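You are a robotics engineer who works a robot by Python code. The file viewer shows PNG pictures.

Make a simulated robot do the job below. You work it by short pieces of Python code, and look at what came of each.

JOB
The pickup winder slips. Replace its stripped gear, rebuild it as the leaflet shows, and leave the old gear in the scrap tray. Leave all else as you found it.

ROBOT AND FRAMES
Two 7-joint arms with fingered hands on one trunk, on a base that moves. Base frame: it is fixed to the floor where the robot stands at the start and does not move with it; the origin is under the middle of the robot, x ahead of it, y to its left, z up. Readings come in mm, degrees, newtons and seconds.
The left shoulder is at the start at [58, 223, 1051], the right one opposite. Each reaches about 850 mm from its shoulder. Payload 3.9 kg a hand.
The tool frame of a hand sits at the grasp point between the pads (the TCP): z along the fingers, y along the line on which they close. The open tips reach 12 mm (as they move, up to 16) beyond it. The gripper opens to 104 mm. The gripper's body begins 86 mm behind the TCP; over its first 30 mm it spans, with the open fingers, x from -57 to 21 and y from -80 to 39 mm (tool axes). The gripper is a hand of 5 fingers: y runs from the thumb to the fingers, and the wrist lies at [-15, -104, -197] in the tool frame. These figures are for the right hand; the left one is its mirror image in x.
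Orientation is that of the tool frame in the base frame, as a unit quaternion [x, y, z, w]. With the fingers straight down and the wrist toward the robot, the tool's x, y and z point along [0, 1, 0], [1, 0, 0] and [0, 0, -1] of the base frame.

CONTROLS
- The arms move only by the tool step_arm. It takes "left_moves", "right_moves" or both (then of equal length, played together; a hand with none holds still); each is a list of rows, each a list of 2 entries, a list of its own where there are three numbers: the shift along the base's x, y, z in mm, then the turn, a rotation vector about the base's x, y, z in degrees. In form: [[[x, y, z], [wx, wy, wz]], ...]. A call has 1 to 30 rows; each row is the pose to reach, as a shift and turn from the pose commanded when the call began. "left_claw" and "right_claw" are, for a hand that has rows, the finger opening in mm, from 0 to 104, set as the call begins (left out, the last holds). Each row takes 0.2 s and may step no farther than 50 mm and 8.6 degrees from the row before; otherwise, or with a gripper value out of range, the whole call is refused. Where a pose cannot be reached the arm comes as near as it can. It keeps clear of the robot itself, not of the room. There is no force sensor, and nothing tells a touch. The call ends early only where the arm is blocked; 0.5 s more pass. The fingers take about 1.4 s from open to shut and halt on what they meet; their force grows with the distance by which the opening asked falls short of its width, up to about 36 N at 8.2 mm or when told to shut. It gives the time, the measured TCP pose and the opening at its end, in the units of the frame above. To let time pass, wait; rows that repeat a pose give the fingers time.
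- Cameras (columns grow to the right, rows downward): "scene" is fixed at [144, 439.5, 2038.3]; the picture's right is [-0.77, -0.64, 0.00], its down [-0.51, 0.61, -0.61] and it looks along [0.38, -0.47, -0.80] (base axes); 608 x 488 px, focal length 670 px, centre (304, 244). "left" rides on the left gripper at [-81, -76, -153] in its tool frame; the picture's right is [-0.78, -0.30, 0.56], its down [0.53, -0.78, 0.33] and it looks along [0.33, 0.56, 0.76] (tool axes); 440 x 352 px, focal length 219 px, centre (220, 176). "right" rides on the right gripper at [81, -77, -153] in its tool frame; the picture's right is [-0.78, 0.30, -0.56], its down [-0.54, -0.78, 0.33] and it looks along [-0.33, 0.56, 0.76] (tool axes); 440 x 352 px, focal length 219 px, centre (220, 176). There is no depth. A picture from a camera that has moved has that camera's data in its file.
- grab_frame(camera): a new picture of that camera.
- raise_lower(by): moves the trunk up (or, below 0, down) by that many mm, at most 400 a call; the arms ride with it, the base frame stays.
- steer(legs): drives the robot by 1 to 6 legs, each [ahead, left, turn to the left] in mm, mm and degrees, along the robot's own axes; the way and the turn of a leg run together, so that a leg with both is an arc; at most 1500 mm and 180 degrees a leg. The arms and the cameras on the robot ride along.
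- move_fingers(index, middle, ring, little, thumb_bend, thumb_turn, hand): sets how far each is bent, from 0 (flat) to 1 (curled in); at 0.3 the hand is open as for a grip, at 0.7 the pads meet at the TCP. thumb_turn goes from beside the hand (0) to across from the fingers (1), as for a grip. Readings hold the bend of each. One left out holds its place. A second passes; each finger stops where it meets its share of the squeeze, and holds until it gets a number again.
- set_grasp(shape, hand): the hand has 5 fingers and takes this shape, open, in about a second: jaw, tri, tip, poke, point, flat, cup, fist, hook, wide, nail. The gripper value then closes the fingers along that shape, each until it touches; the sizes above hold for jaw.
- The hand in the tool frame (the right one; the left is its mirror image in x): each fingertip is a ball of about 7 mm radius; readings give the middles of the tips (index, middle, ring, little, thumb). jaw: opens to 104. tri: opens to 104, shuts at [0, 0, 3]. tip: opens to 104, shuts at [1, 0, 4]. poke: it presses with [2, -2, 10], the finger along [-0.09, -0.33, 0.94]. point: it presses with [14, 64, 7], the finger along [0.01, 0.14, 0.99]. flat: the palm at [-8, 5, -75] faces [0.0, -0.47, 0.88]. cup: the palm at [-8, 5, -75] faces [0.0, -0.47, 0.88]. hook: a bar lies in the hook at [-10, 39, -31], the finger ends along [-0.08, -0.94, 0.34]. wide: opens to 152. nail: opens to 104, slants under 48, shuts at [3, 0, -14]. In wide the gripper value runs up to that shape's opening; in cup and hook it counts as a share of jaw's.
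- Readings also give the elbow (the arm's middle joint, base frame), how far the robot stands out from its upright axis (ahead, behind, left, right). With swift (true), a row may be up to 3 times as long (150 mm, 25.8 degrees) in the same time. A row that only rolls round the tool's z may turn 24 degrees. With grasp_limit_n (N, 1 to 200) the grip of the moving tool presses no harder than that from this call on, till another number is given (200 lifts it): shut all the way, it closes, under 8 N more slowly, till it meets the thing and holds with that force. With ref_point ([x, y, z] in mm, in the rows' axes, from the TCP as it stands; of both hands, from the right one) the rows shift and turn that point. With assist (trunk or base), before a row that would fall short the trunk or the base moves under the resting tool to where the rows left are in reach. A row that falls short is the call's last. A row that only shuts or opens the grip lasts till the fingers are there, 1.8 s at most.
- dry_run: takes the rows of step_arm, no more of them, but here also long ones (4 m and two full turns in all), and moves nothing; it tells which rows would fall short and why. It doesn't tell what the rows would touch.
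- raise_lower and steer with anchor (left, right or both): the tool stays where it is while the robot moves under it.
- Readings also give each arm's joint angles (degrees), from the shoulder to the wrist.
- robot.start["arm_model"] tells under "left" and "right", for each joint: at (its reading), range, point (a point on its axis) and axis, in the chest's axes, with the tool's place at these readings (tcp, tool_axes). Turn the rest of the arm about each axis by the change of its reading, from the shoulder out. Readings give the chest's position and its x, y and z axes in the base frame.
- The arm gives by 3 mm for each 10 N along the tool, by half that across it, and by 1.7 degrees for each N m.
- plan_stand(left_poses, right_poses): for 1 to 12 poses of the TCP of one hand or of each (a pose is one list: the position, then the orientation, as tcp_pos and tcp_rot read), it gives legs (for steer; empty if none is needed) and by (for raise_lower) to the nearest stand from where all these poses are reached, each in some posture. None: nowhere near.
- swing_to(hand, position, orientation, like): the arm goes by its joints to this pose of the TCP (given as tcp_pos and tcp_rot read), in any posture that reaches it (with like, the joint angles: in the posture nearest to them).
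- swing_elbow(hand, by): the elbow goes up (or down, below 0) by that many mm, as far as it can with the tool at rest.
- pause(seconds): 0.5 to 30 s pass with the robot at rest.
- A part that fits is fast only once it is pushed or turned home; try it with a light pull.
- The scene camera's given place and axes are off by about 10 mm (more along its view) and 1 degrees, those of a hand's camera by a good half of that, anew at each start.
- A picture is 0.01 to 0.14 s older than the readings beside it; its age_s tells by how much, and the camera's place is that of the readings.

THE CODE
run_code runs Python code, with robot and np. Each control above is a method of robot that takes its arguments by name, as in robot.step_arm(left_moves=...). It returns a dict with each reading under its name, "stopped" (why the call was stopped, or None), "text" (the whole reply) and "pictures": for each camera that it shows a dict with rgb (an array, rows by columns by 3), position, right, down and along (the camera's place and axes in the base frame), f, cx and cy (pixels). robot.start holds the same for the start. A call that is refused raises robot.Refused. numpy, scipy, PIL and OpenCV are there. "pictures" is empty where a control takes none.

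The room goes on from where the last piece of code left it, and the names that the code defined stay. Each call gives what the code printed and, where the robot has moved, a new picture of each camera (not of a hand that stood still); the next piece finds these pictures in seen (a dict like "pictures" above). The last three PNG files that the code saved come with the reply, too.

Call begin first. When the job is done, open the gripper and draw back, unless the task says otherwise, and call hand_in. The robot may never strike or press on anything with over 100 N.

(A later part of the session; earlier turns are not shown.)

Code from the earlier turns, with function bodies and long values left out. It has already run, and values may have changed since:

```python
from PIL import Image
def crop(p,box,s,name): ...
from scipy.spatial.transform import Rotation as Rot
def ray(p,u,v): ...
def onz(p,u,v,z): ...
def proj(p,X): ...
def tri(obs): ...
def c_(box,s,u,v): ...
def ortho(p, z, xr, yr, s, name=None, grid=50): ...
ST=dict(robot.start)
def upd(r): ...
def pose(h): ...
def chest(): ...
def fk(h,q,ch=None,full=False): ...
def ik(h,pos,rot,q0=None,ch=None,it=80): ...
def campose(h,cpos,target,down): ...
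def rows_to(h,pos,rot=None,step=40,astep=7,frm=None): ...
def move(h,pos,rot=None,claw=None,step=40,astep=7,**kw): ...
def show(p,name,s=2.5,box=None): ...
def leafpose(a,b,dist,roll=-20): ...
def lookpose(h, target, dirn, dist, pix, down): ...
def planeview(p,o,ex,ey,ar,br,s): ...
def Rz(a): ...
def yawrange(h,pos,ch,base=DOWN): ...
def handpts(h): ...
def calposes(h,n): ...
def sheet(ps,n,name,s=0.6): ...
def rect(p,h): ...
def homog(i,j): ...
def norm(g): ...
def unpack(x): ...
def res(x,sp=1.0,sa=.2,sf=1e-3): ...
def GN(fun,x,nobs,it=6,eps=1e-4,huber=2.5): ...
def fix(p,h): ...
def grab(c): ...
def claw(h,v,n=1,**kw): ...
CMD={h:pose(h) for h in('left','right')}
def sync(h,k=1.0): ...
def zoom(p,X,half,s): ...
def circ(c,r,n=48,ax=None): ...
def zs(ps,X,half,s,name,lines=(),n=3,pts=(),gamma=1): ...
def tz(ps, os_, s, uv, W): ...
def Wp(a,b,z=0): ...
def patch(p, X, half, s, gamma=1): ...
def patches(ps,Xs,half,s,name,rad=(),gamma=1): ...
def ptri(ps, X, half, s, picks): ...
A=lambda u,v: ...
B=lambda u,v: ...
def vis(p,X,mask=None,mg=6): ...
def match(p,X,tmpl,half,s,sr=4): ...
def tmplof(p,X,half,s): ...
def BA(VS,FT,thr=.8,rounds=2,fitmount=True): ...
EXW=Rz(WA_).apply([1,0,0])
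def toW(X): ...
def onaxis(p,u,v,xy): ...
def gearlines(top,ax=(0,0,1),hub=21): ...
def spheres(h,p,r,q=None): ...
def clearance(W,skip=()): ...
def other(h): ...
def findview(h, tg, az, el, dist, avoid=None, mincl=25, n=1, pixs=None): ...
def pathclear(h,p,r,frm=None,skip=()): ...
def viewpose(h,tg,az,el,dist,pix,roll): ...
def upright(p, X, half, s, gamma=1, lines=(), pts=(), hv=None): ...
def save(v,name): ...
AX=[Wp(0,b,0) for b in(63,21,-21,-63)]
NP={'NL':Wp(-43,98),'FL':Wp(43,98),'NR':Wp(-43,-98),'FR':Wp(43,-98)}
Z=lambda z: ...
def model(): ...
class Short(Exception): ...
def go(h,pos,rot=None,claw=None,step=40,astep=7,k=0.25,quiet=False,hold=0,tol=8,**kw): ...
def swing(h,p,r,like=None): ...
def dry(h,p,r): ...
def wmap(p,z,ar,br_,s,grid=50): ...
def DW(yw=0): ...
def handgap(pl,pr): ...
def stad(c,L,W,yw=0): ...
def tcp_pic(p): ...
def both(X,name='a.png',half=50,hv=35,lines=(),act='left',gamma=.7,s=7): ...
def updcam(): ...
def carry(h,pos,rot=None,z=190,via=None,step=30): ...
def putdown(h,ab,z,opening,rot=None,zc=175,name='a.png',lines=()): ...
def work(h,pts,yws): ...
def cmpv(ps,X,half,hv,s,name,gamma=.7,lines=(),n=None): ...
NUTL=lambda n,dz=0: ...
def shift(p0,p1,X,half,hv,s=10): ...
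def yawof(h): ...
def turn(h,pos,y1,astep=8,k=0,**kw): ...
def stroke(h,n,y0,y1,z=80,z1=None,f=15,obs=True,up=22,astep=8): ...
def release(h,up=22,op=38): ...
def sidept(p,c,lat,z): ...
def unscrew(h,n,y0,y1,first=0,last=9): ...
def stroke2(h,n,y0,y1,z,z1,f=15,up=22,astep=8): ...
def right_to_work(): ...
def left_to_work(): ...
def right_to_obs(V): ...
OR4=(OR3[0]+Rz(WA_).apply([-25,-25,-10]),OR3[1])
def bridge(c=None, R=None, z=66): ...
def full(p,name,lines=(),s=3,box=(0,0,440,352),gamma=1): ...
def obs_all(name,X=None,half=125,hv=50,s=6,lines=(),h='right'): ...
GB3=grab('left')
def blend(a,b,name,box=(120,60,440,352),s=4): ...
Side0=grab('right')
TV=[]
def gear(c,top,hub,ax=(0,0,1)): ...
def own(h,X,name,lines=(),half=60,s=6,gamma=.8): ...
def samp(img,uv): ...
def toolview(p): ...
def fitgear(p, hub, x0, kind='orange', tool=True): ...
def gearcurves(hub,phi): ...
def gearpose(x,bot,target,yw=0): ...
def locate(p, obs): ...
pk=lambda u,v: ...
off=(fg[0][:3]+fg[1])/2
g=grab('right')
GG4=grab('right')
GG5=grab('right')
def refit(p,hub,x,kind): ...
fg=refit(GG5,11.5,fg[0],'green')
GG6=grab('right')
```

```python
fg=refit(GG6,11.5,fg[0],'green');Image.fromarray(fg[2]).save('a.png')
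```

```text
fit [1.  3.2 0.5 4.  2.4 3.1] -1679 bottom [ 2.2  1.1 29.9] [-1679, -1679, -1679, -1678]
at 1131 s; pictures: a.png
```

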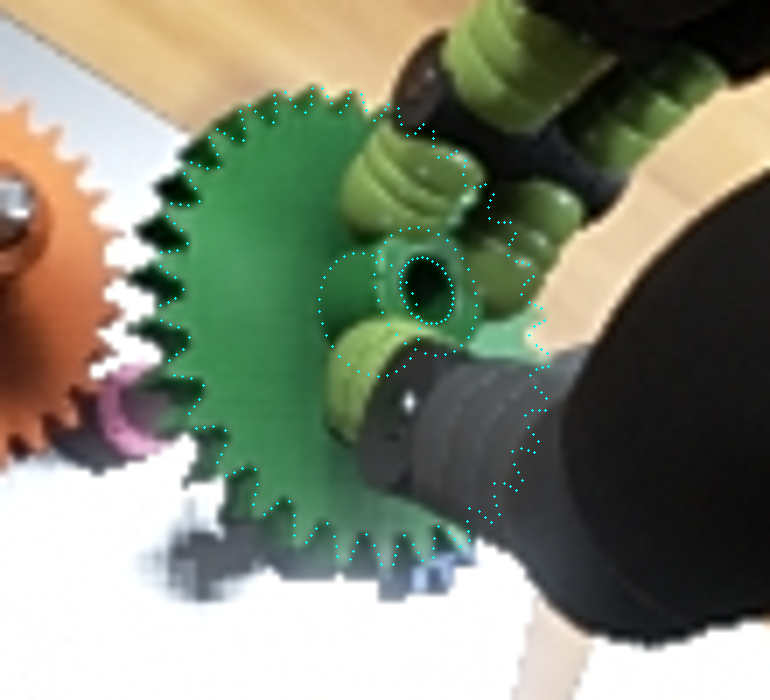

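```python
pk=lambda u,v:np.array([20+u/4,80+v/4])
d=locate(GG6,[(NP['NL']+Z(76),pk(108,409)),(NP['FL']+Z(76),pk(393,106)),(NP['NR']+Z(76),pk(947,839)),(AX[0]+Z(94.4),pk(460,300)),(AX[1]+Z(66),pk(589,456))])
tp,tr=tcp_pic(GG6);err=tp+d-CMD['right'][0];print('true-cmd',err)
xg=np.array([.9,3.25,.8,3.6,1.6]);botg=np.array([1.7,1.4,30.2])
T3=AX[2]-np.r_[err[:2]*0.7,0]
go('right',*gearpose(xg,botg,T3+Z(69)),step=2,k=0)
g0=grab('right')
go('right',*gearpose(xg,botg,T3+Z(60)),step=1,k=0)
g1=grab('right');blend(g0,g1,'a.png',(150,140,290,270),5);print(tcp_pic(g1)[0]-CMD['right'][0])
```

```text
shift [-0.1 -1.3  0.6] res [-0.1 -0.1 -0.3  0.9  0.6 -0.2  0.2 -0.2 -0.4 -0.2]
true-cmd [-1.4 -0.7  2.8]
right W [ -1.5 -21.7  99. ] err [ 0.7  0.  -0.1] ang [-0.1  0.2  0.2] gap 12.0 q [ 68  42 -86 117  30 -79  79]
right W [ -1.5 -21.2  90.7] err [0.7 0.5 0.6] ang [-0.1  0.2  0.2] gap 12.5 q [ 67  42 -87 117  28 -78  79]
[-1.5 -0.1  0.5]
at 1134 s; pictures: scene, right, a.png
```

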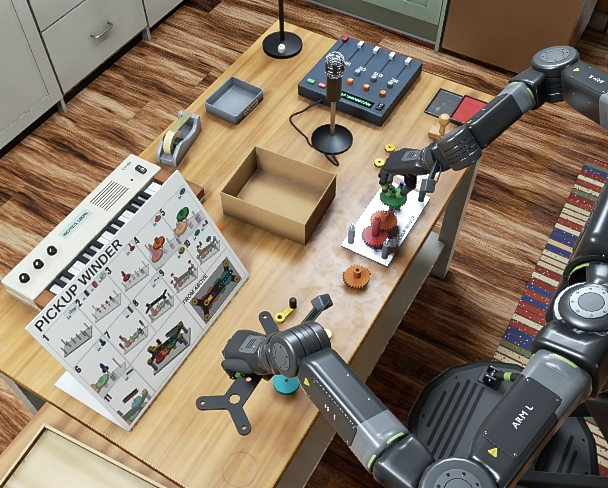

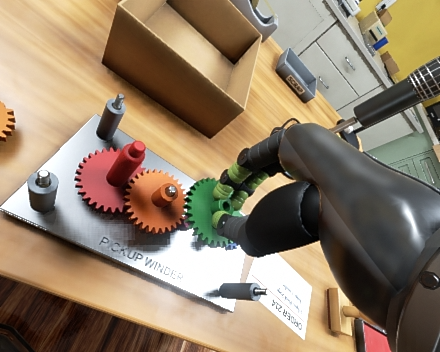

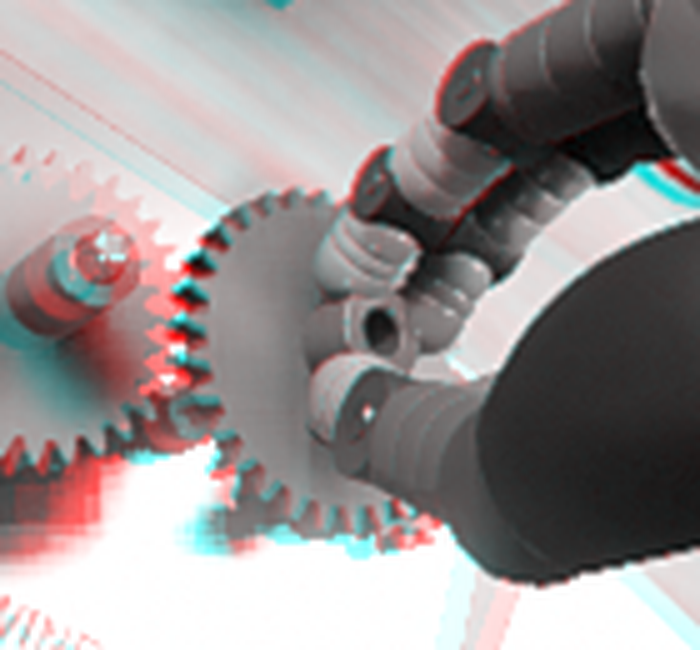

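```python
go('right',*gearpose(xg,botg,T3+Z(40)),step=2,k=0)
g3=grab('right')
go('right',*gearpose(xg,botg,T3+Z(34.5)),step=0.7,k=0)
g4=grab('right');blend(g1,g3,'a.png',(130,130,290,270),5);blend(g3,g4,'b.png',(130,130,290,270),5);print(tcp_pic(g3)[0]-tcp_pic(g4)[0],tcp_pic(g4)[0]-CMD['right'][0])
full(g4,'c.png',(),5,(130,130,290,270))
```

```text
right W [ -4.2 -21.5  69.6] err [-1.9 -0.3 -0.5] ang [-0.1  0.2  0.2] gap 12.2 q [ 66  42 -89 115  26 -76  81]
right W [ -2.1 -21.1  67.5] err [-0.   0.5  2.9] ang [ 0.1 -0.1  0.2] gap 12.3 q [ 66  42 -89 115  26 -76  81]
[-0.3 -0.6  1.4] [-1.6  0.6  4.1]
at 1138 s; pictures: scene, right, a.png, b.png, c.png
```

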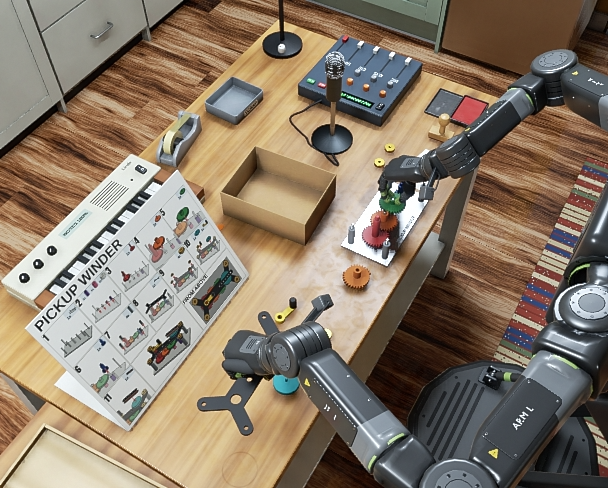

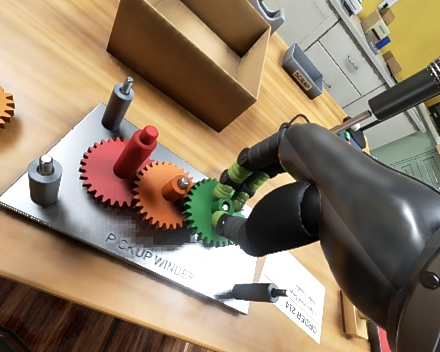

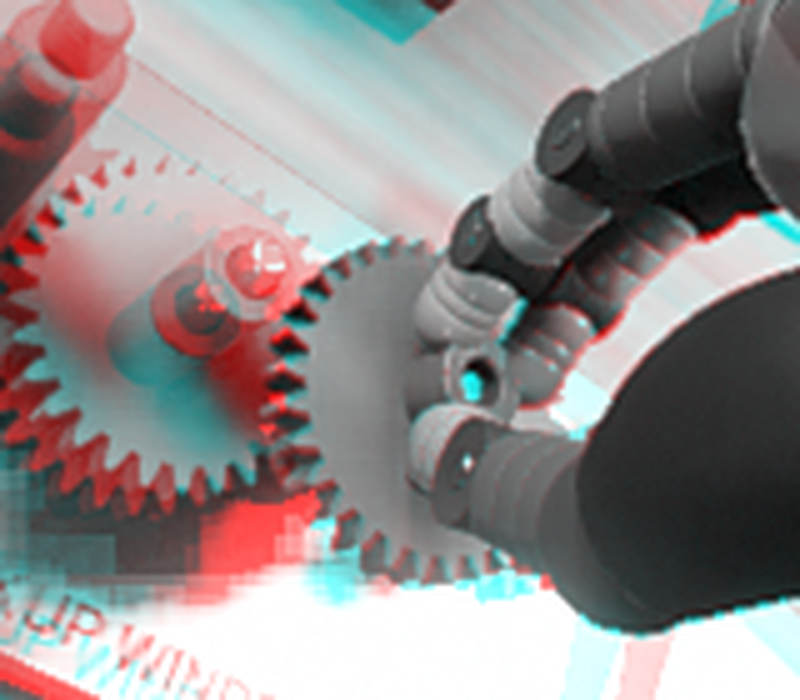

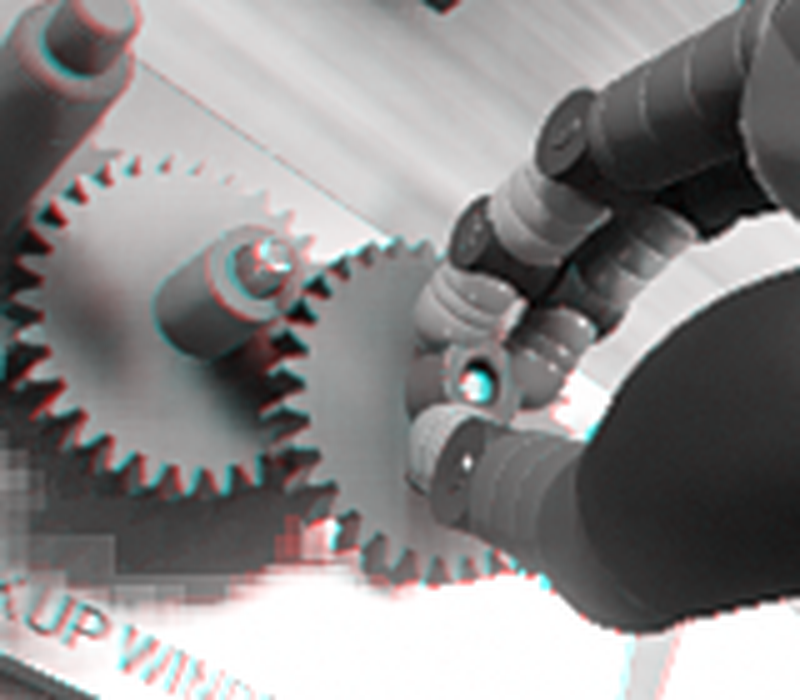

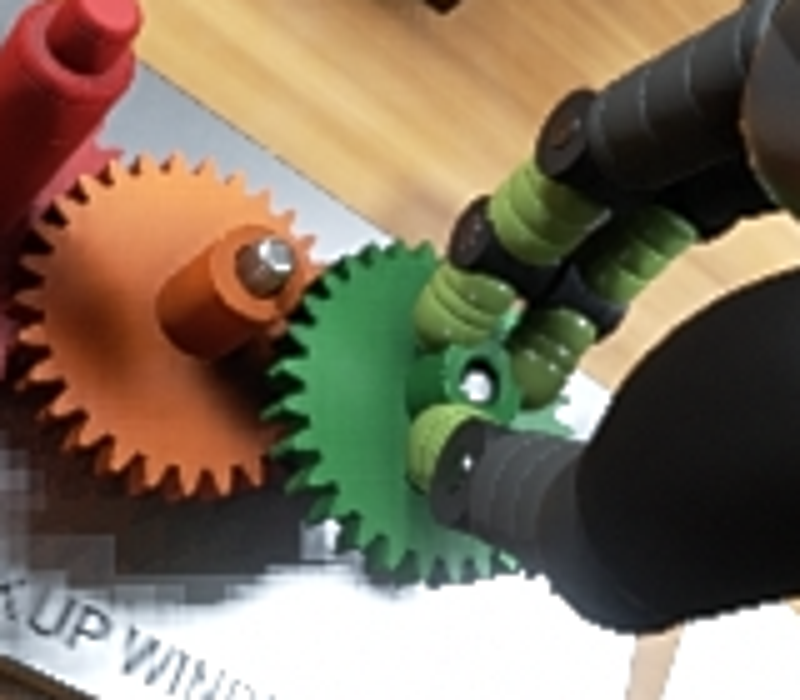

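```python
def gz(z,yw,**kw): return go('right',*gearpose(xg,botg,T3+Z(z),yw),k=0,quiet=True,**kw)
gz(37.6,0,step=1)
for yw in(6,12,18):
    gz(37.6,yw,astep=2);gz(35.5,yw,step=0.7);g=grab('right');e=(tcp_pic(g)[0]-CMD['right'][0])[2];e2=(pose('right')[0]-CMD['right'][0])[2];print(yw,round(e,1),round(e2,1))
    if (e+e2)/2<1.2: break
    gz(37.6,yw,step=1)
full(g,'c.png',(),5,(130,130,290,270))
```

```text
6 0.5 0.2
at 1142 s; pictures: scene, right, c.png
```

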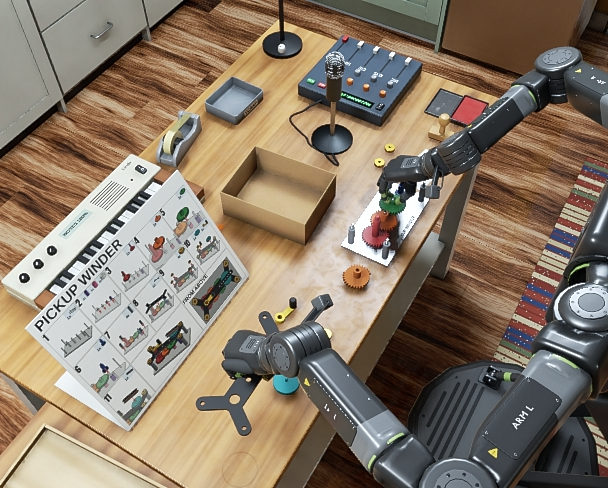

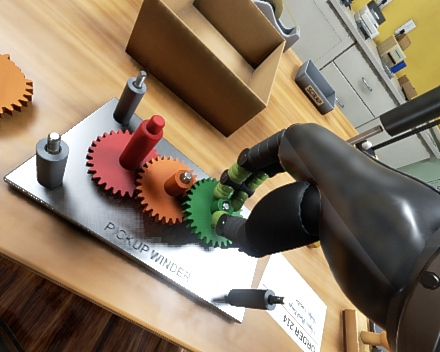

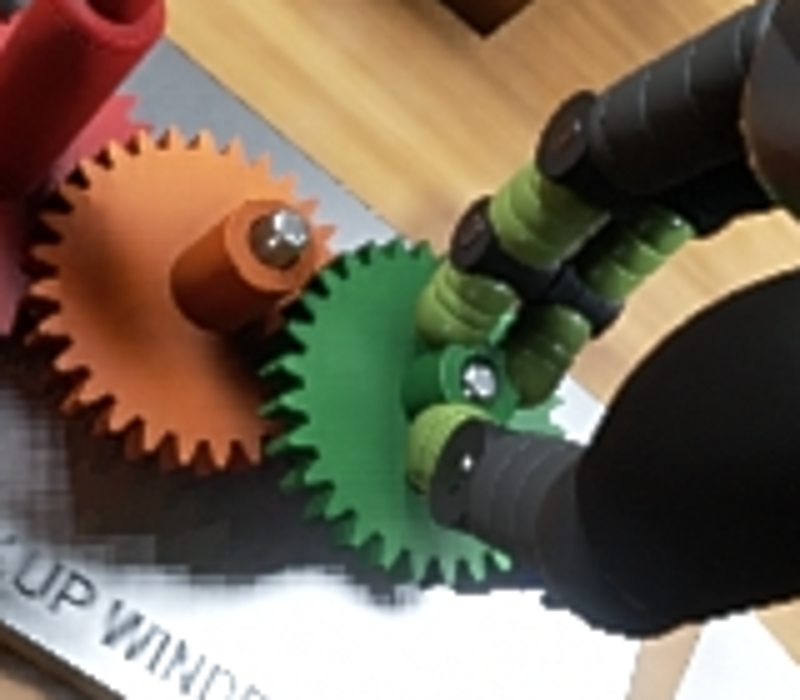

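```python
gz(30,6,step=0.7);g=grab('right');print((tcp_pic(g)[0]-CMD['right'][0]),(pose('right')[0]-CMD['right'][0]))
claw('right',30,2)
go('right',AX[2]+Z(110),DW(6),step=6)
g6=own('right',AX[2]+Z(50),'b.png',gear(AX[2],59.5,11.5)+gear(AX[1],59.5,21.5),70,5)
go('right',Wp(50,-90,130),DW(0),quiet=True);g7=grab('right')
sheet([wmap(TV[0],48,(-45,45),(-90,50),5.5,10),wmap(g7,48,(-45,45),(-90,50),5.5,10)],2,'c.png',1)
right_to_obs(OR4)
Side1=grab('right');sheet([upright(p,Wp(0,0,45),100,7.5,gamma=.6,hv=45)['rgb'] for p in(Side0,Side1)],1,'a.png',1)
```

```text
[-1.1  0.1  0.2] [-1.4 -0.   0.4]
right W [ -0.1 -21.5 109. ] err [-0.  -0.5 -1. ] ang [-0.3 -0.4 -0.1] gap 29.7 q [ 72  44 -86 116  38 -73  71]
b.png pic tcp [ -0. -20. 109.] cmd [ -0.  -21.1 109.8] gap 29.7 [[9.5, 21.7, 3.2], [-8.1, 22.2, 4.0], [0.4, -23.3, 3.0]]
(np.float64(97.8049597694494), 'stamp')
(np.float64(48.05472719396445), 'winder')
right W [-98.1 -61.2 107.8] err [0.5 1.8 0.6] ang [ 0.1 -0.2  0.2] gap 0.0 q [ 22  58 -86 124 -81 -74 116]
at 1157 s; pictures: scene, right, b.png, c.png, a.png
```

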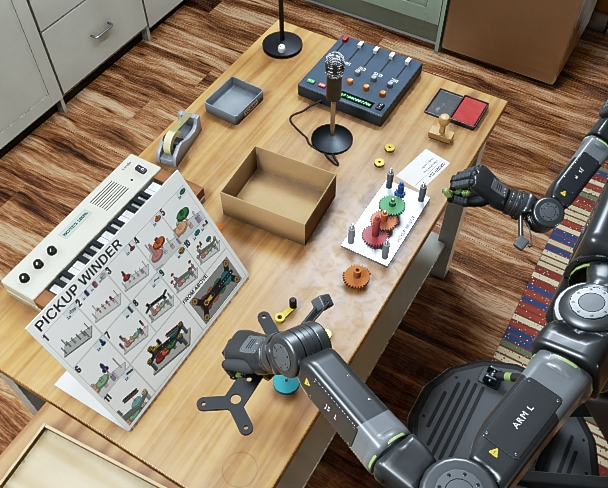

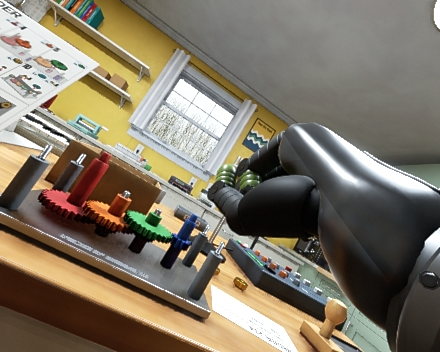

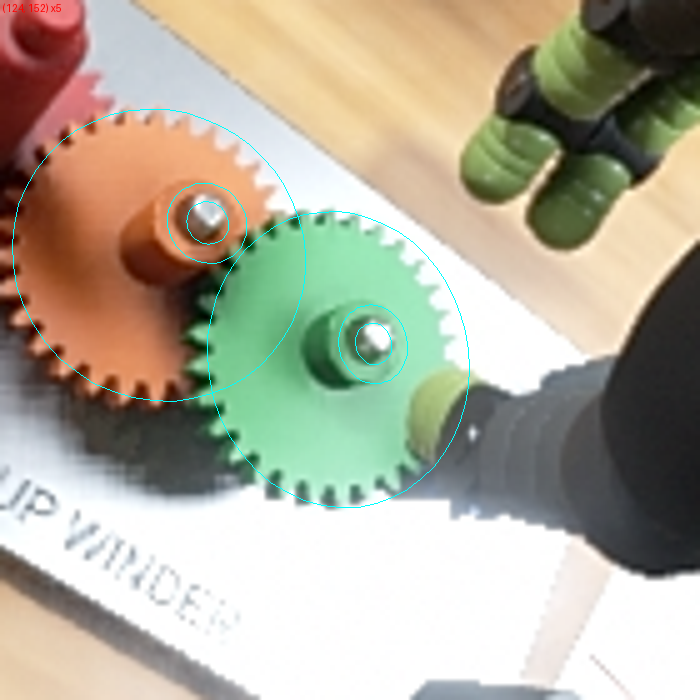

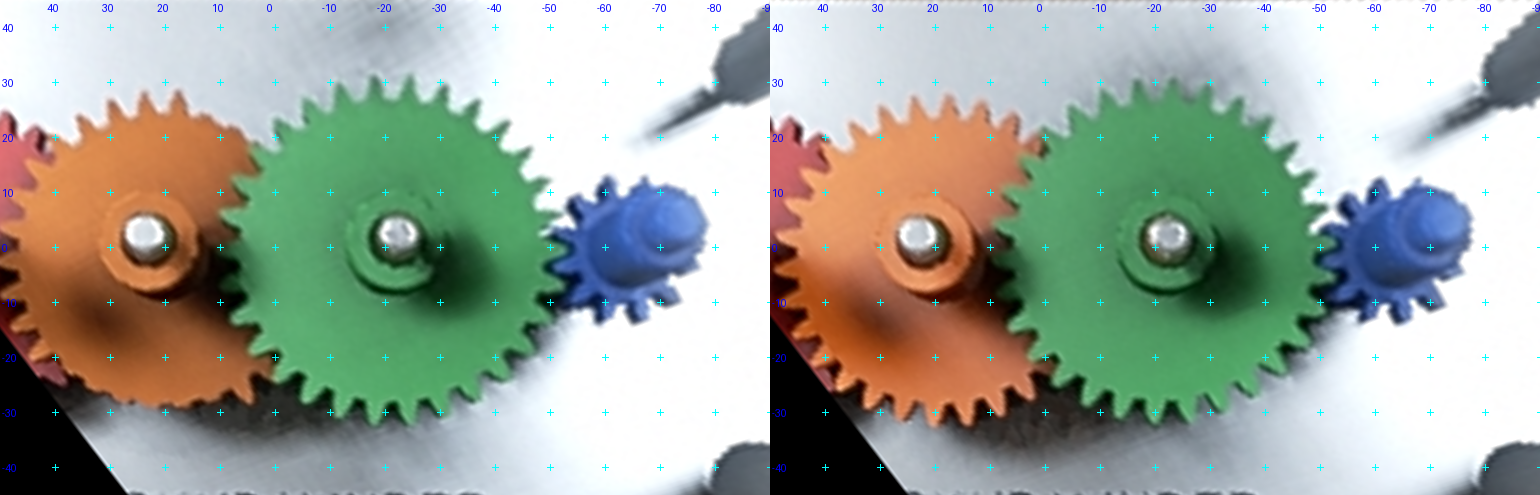

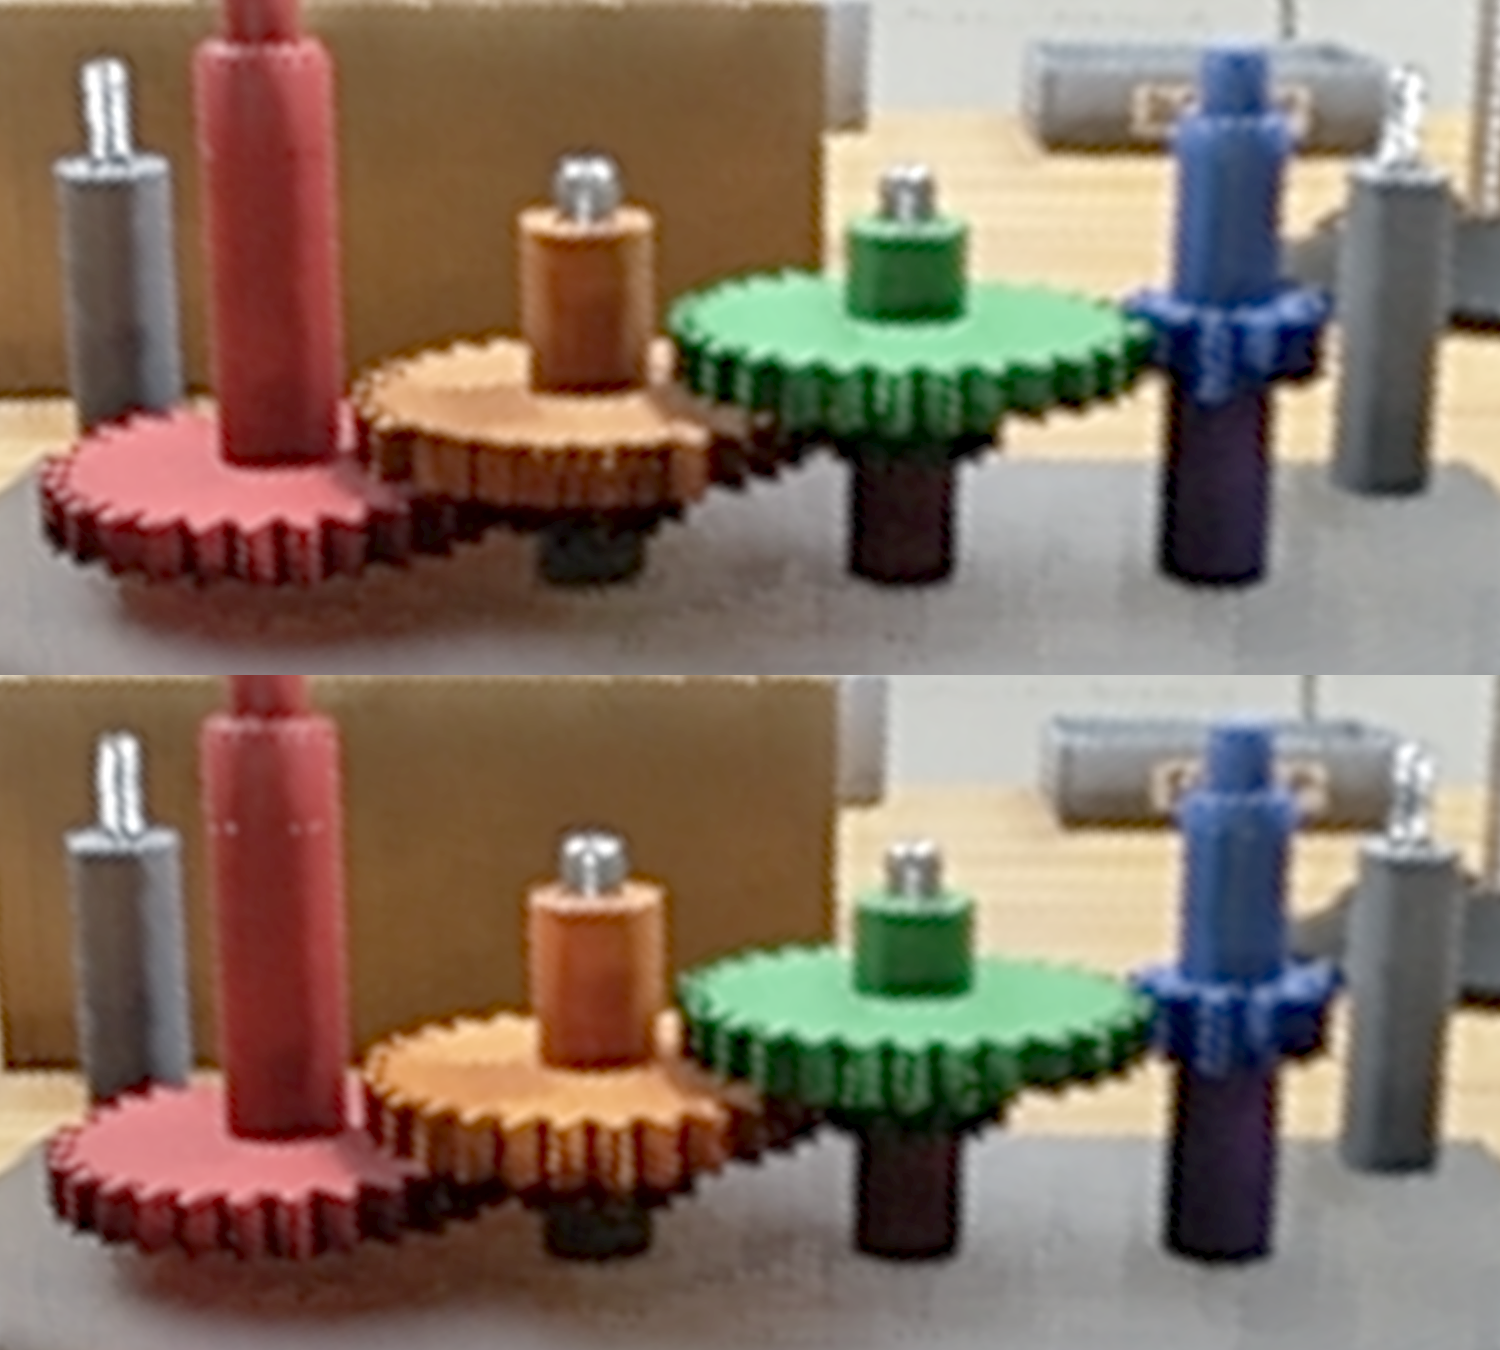

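```python
go('left',Wp(0,0,165),step=20,quiet=True)
go('left',Wp(0.9,-0.3,134),step=8)
go('left',Wp(0.9,-0.3,112),step=4)
go('left',Wp(0.9,-0.3,104.2),step=2)
H3=grab('left');blend(GB3,H3,'b.png',s=4)
obs_all('a.png');print(toW(tcp_pic(H3)[0]),toW(tcp_pic(GB3)[0]))
```

```text
left W [  0.5   0.2 135.7] err [-0.4  0.4  1.7] ang [-0. -0.  0.] gap 30.2 q [ 74   1 -86  90  36 -93  87]
left W [ -0.4  -0.5 111.2] err [-1.2 -0.5 -0.8] ang [ 0.1 -0.   0. ] gap 30.2 q [ 73   1 -88  89  34 -90  88]
left W [  0.7  -1.2 104. ] err [-0.  -1.  -0.2] ang [0.  0.1 0. ] gap 30.2 q [ 72   1 -88  88  34 -89  88]
[  0.2   0.8 103.1] [  1.5   0.4 104.2]
at 1168 s; pictures: scene, left, b.png, a.png
```

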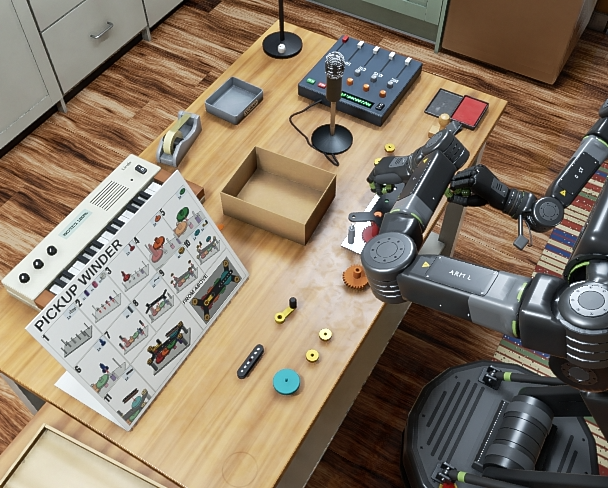

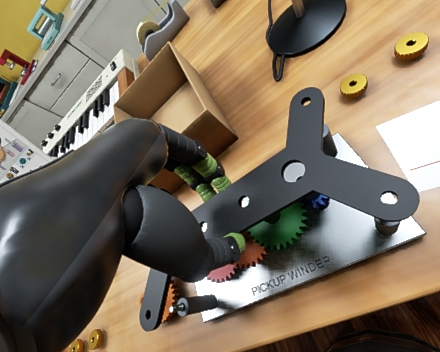

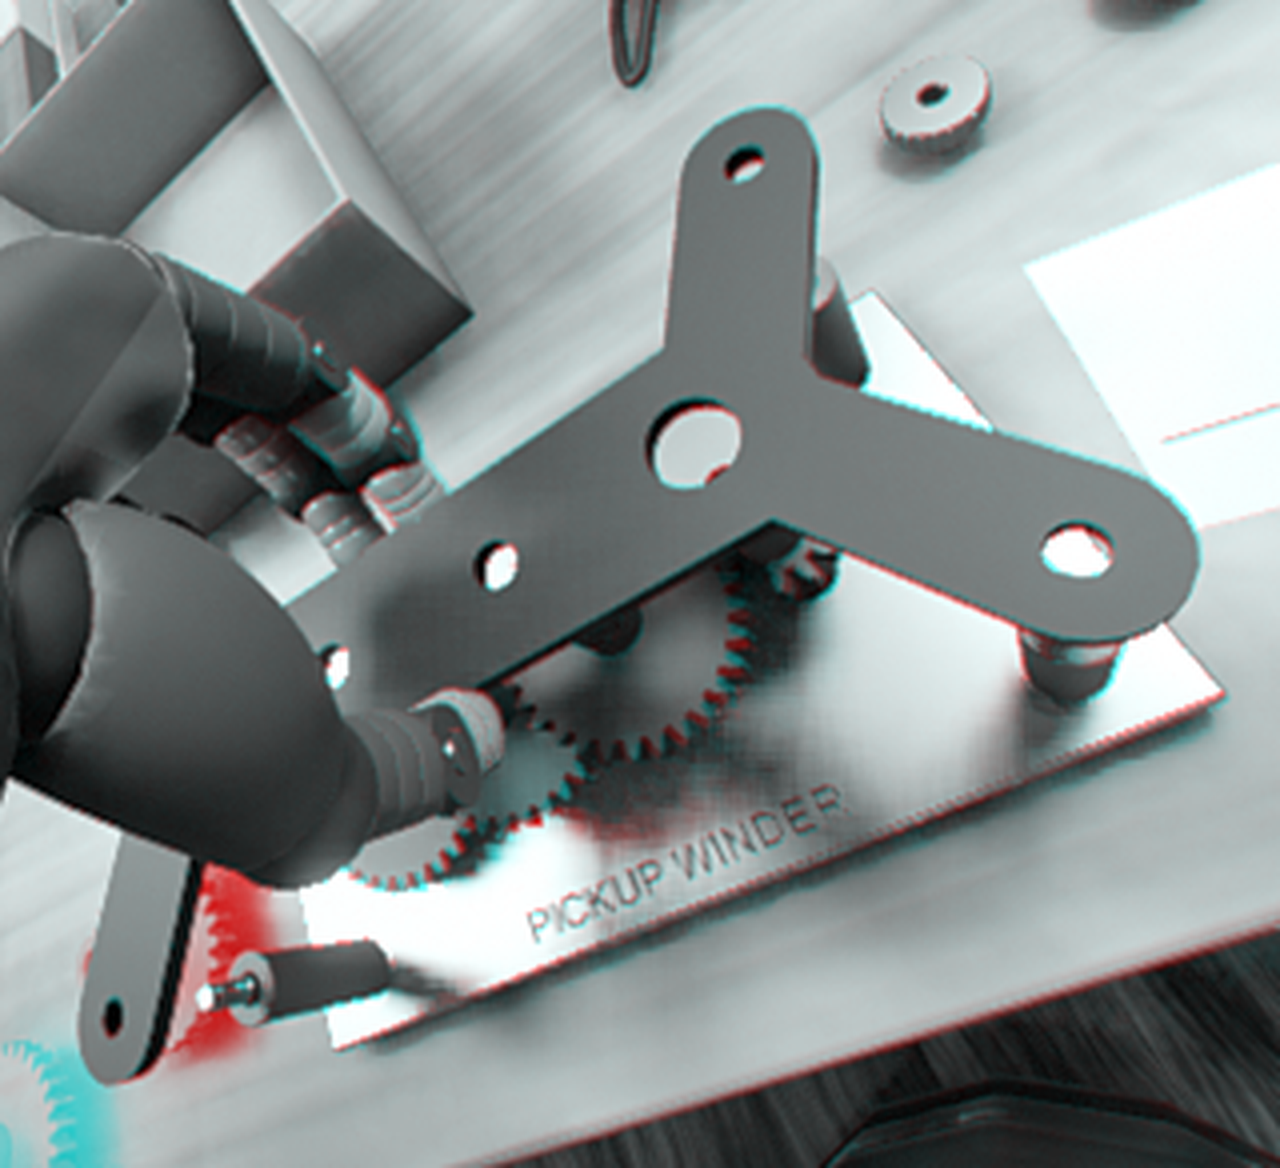

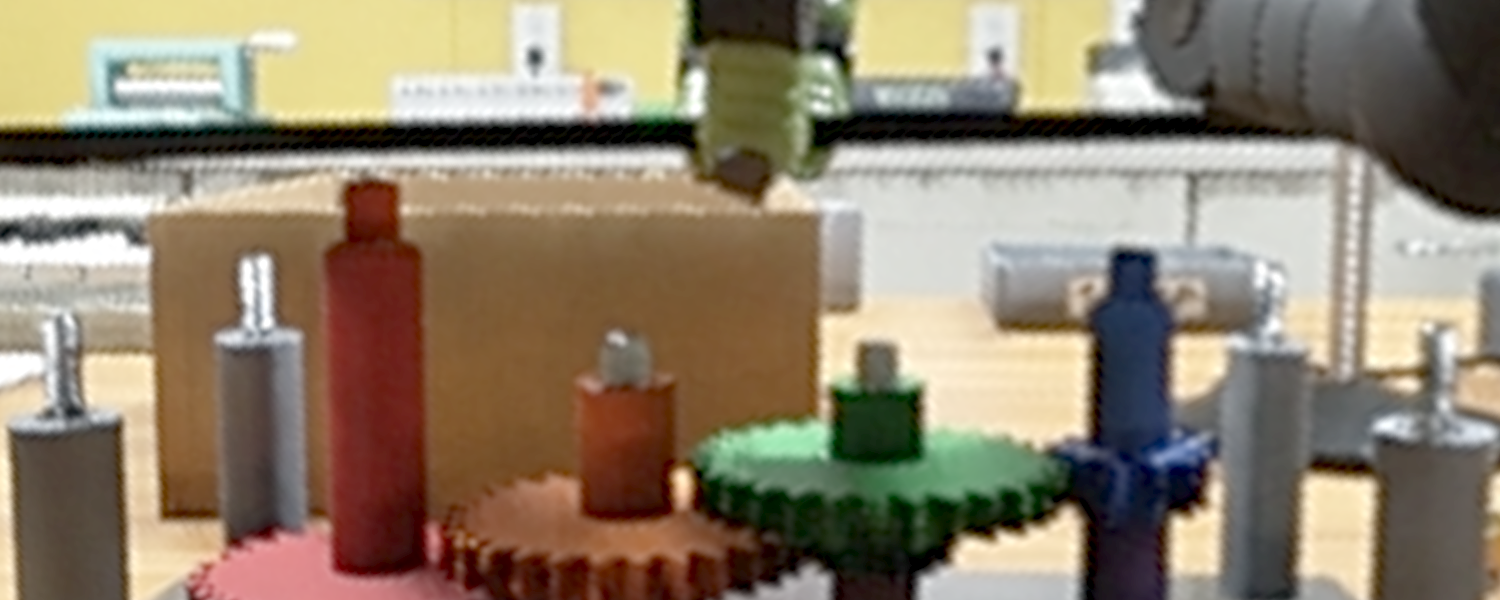

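```python
RB=Rot.from_rotvec(EXW*1.4,degrees=True)*DW(0)
PB=lambda z:Wp(0.9,-0.8,z)
go('left',PB(102),RB,step=2,k=0)
go('left',PB(92),RB,step=1.5,k=0)
o=obs_all('a.png');h0=grab('left')
go('left',PB(85),RB,step=1,k=0)
obs_all('b.png');h1=grab('left');blend(H3,h1,'c.png',s=3);print(tcp_pic(h1)[0]-CMD['left'][0])
```

```text
left W [  0.5  -1.8 102.5] err [-0.2 -1.1  0.5] ang [0.2 0.4 0.2] gap 30.2 q [ 72   0 -88  87  34 -90  87]
left W [ 0.2 -2.4 91.9] err [-0.4 -1.7 -0.1] ang [0.2 0.5 0.2] gap 30.2 q [ 71   0 -89  86  34 -89  87]
left W [ 0.5 -0.5 85.2] err [-0.4  0.2  0.2] ang [0.2 0.4 0.2] gap 30.2 q [ 71   0 -90  86  33 -89  87]
[-1.  -0.2 -0.3]
at 1172 s; pictures: scene, left, a.png, b.png, c.png
```

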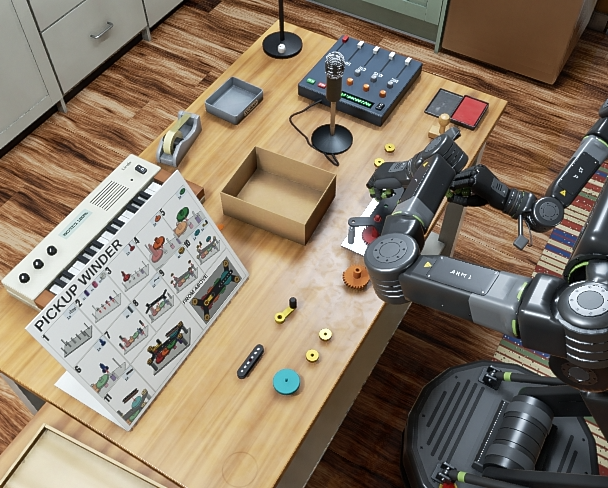

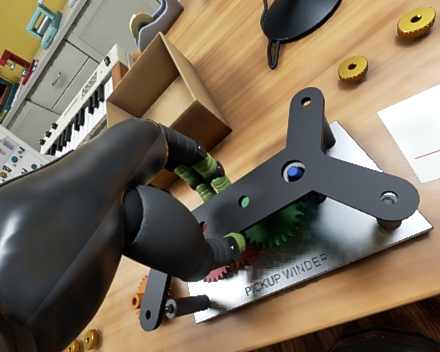

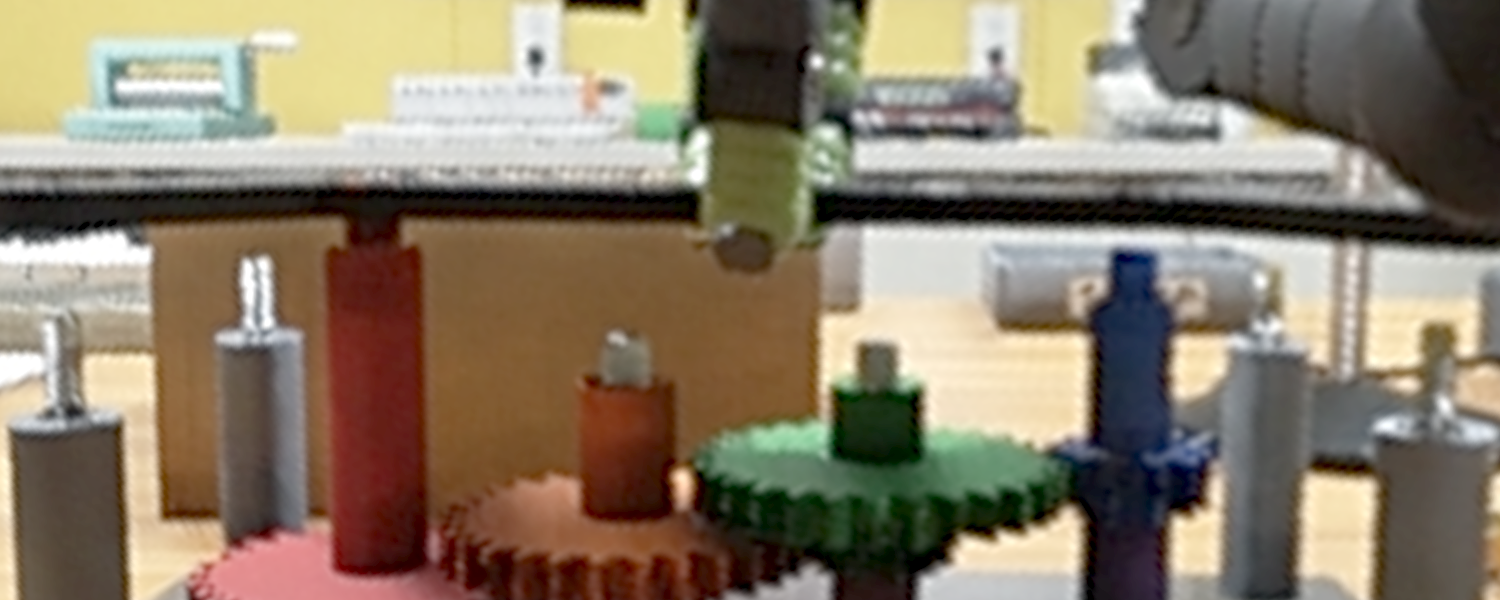

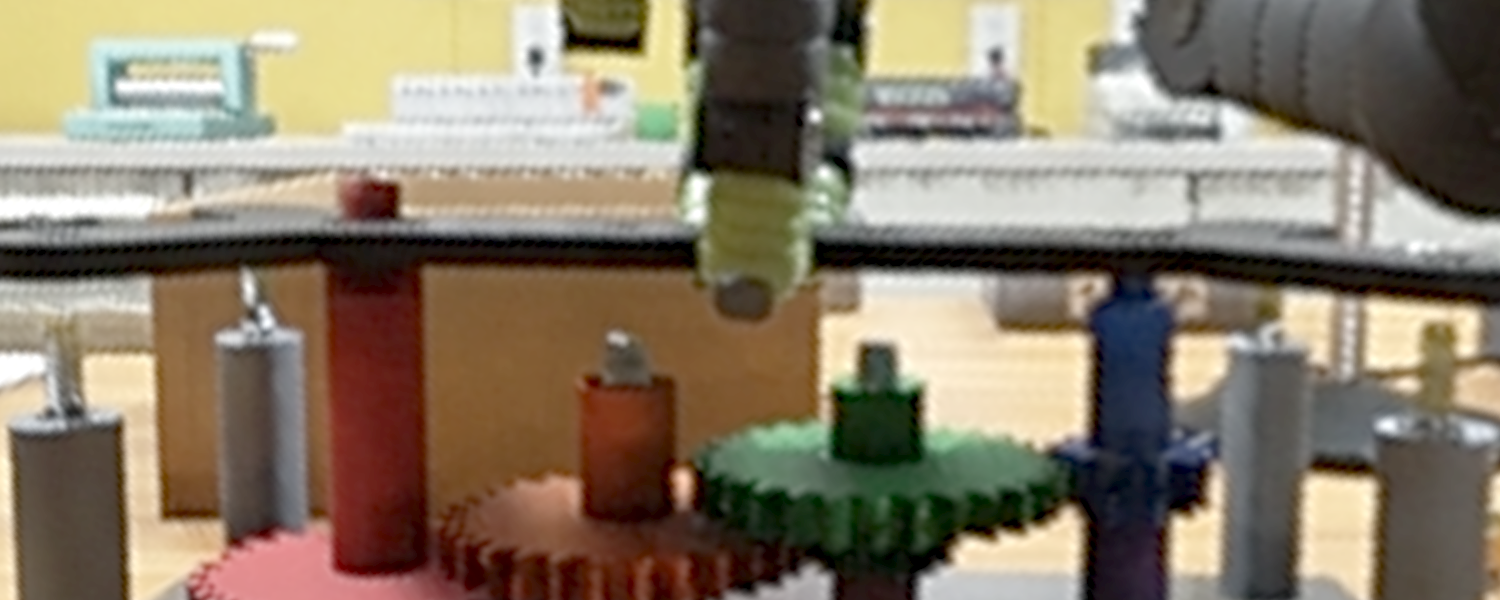

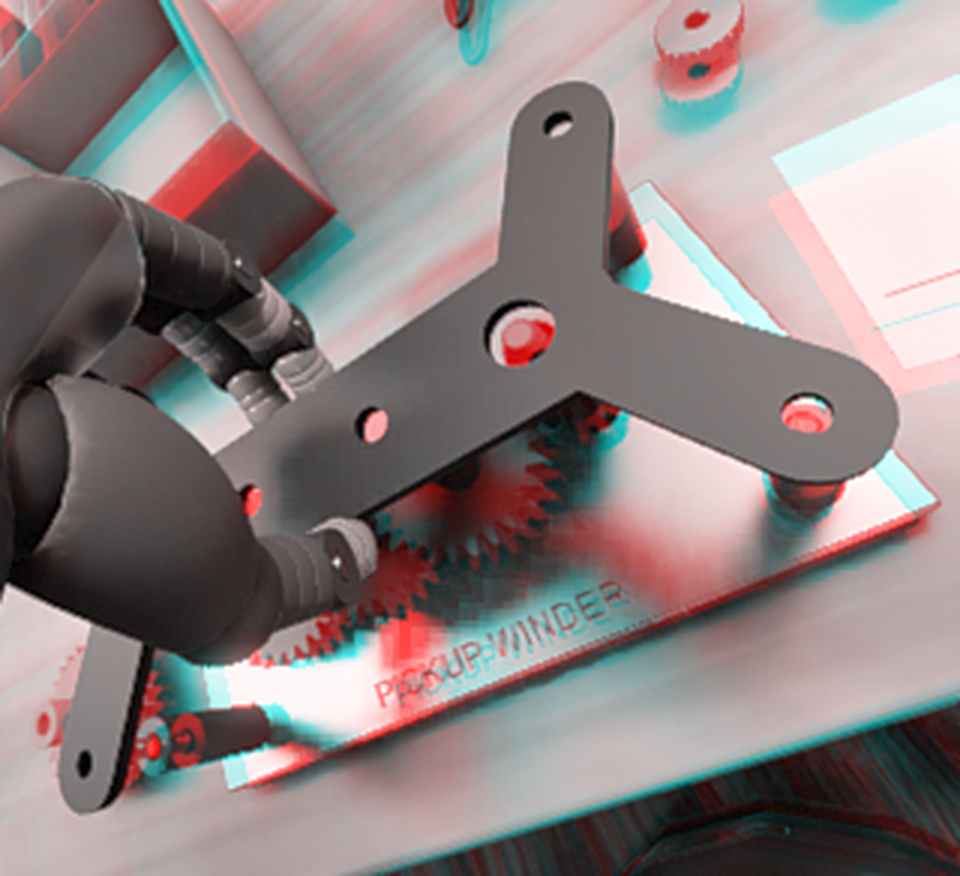

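```python
RB=Rot.from_rotvec(EXW*1.1,degrees=True)*DW(0)
go('left',PB(79),RB,step=0.7,k=0)
obs_all('a.png');h2=grab('left');blend(H3,h2,'c.png',s=3);e=tcp_pic(h2)[0]-CMD['left'][0];print(e)
if e[2]<1.8:
    go('left',PB(73),RB,step=0.7,k=0)
    obs_all('b.png');h3=grab('left');blend(H3,h3,'c.png',s=3);print(tcp_pic(h3)[0]-CMD['left'][0])
```

```text
left W [ 0.8 -0.1 79.5] err [-0.2  0.6  0.5] ang [0.2 0.1 0.1] gap 29.9 q [ 70   0 -90  86  32 -88  87]
[0.3 0.5 0.1]
left W [ 1.5 -1.3 73. ] err [ 0.7 -0.4  0. ] ang [0.2 0.1 0.1] gap 29.9 q [ 70   0 -90  85  32 -87  87]
[-0.8  0.8  0.4]
at 1176 s; pictures: scene, left, a.png, b.png, c.png
```

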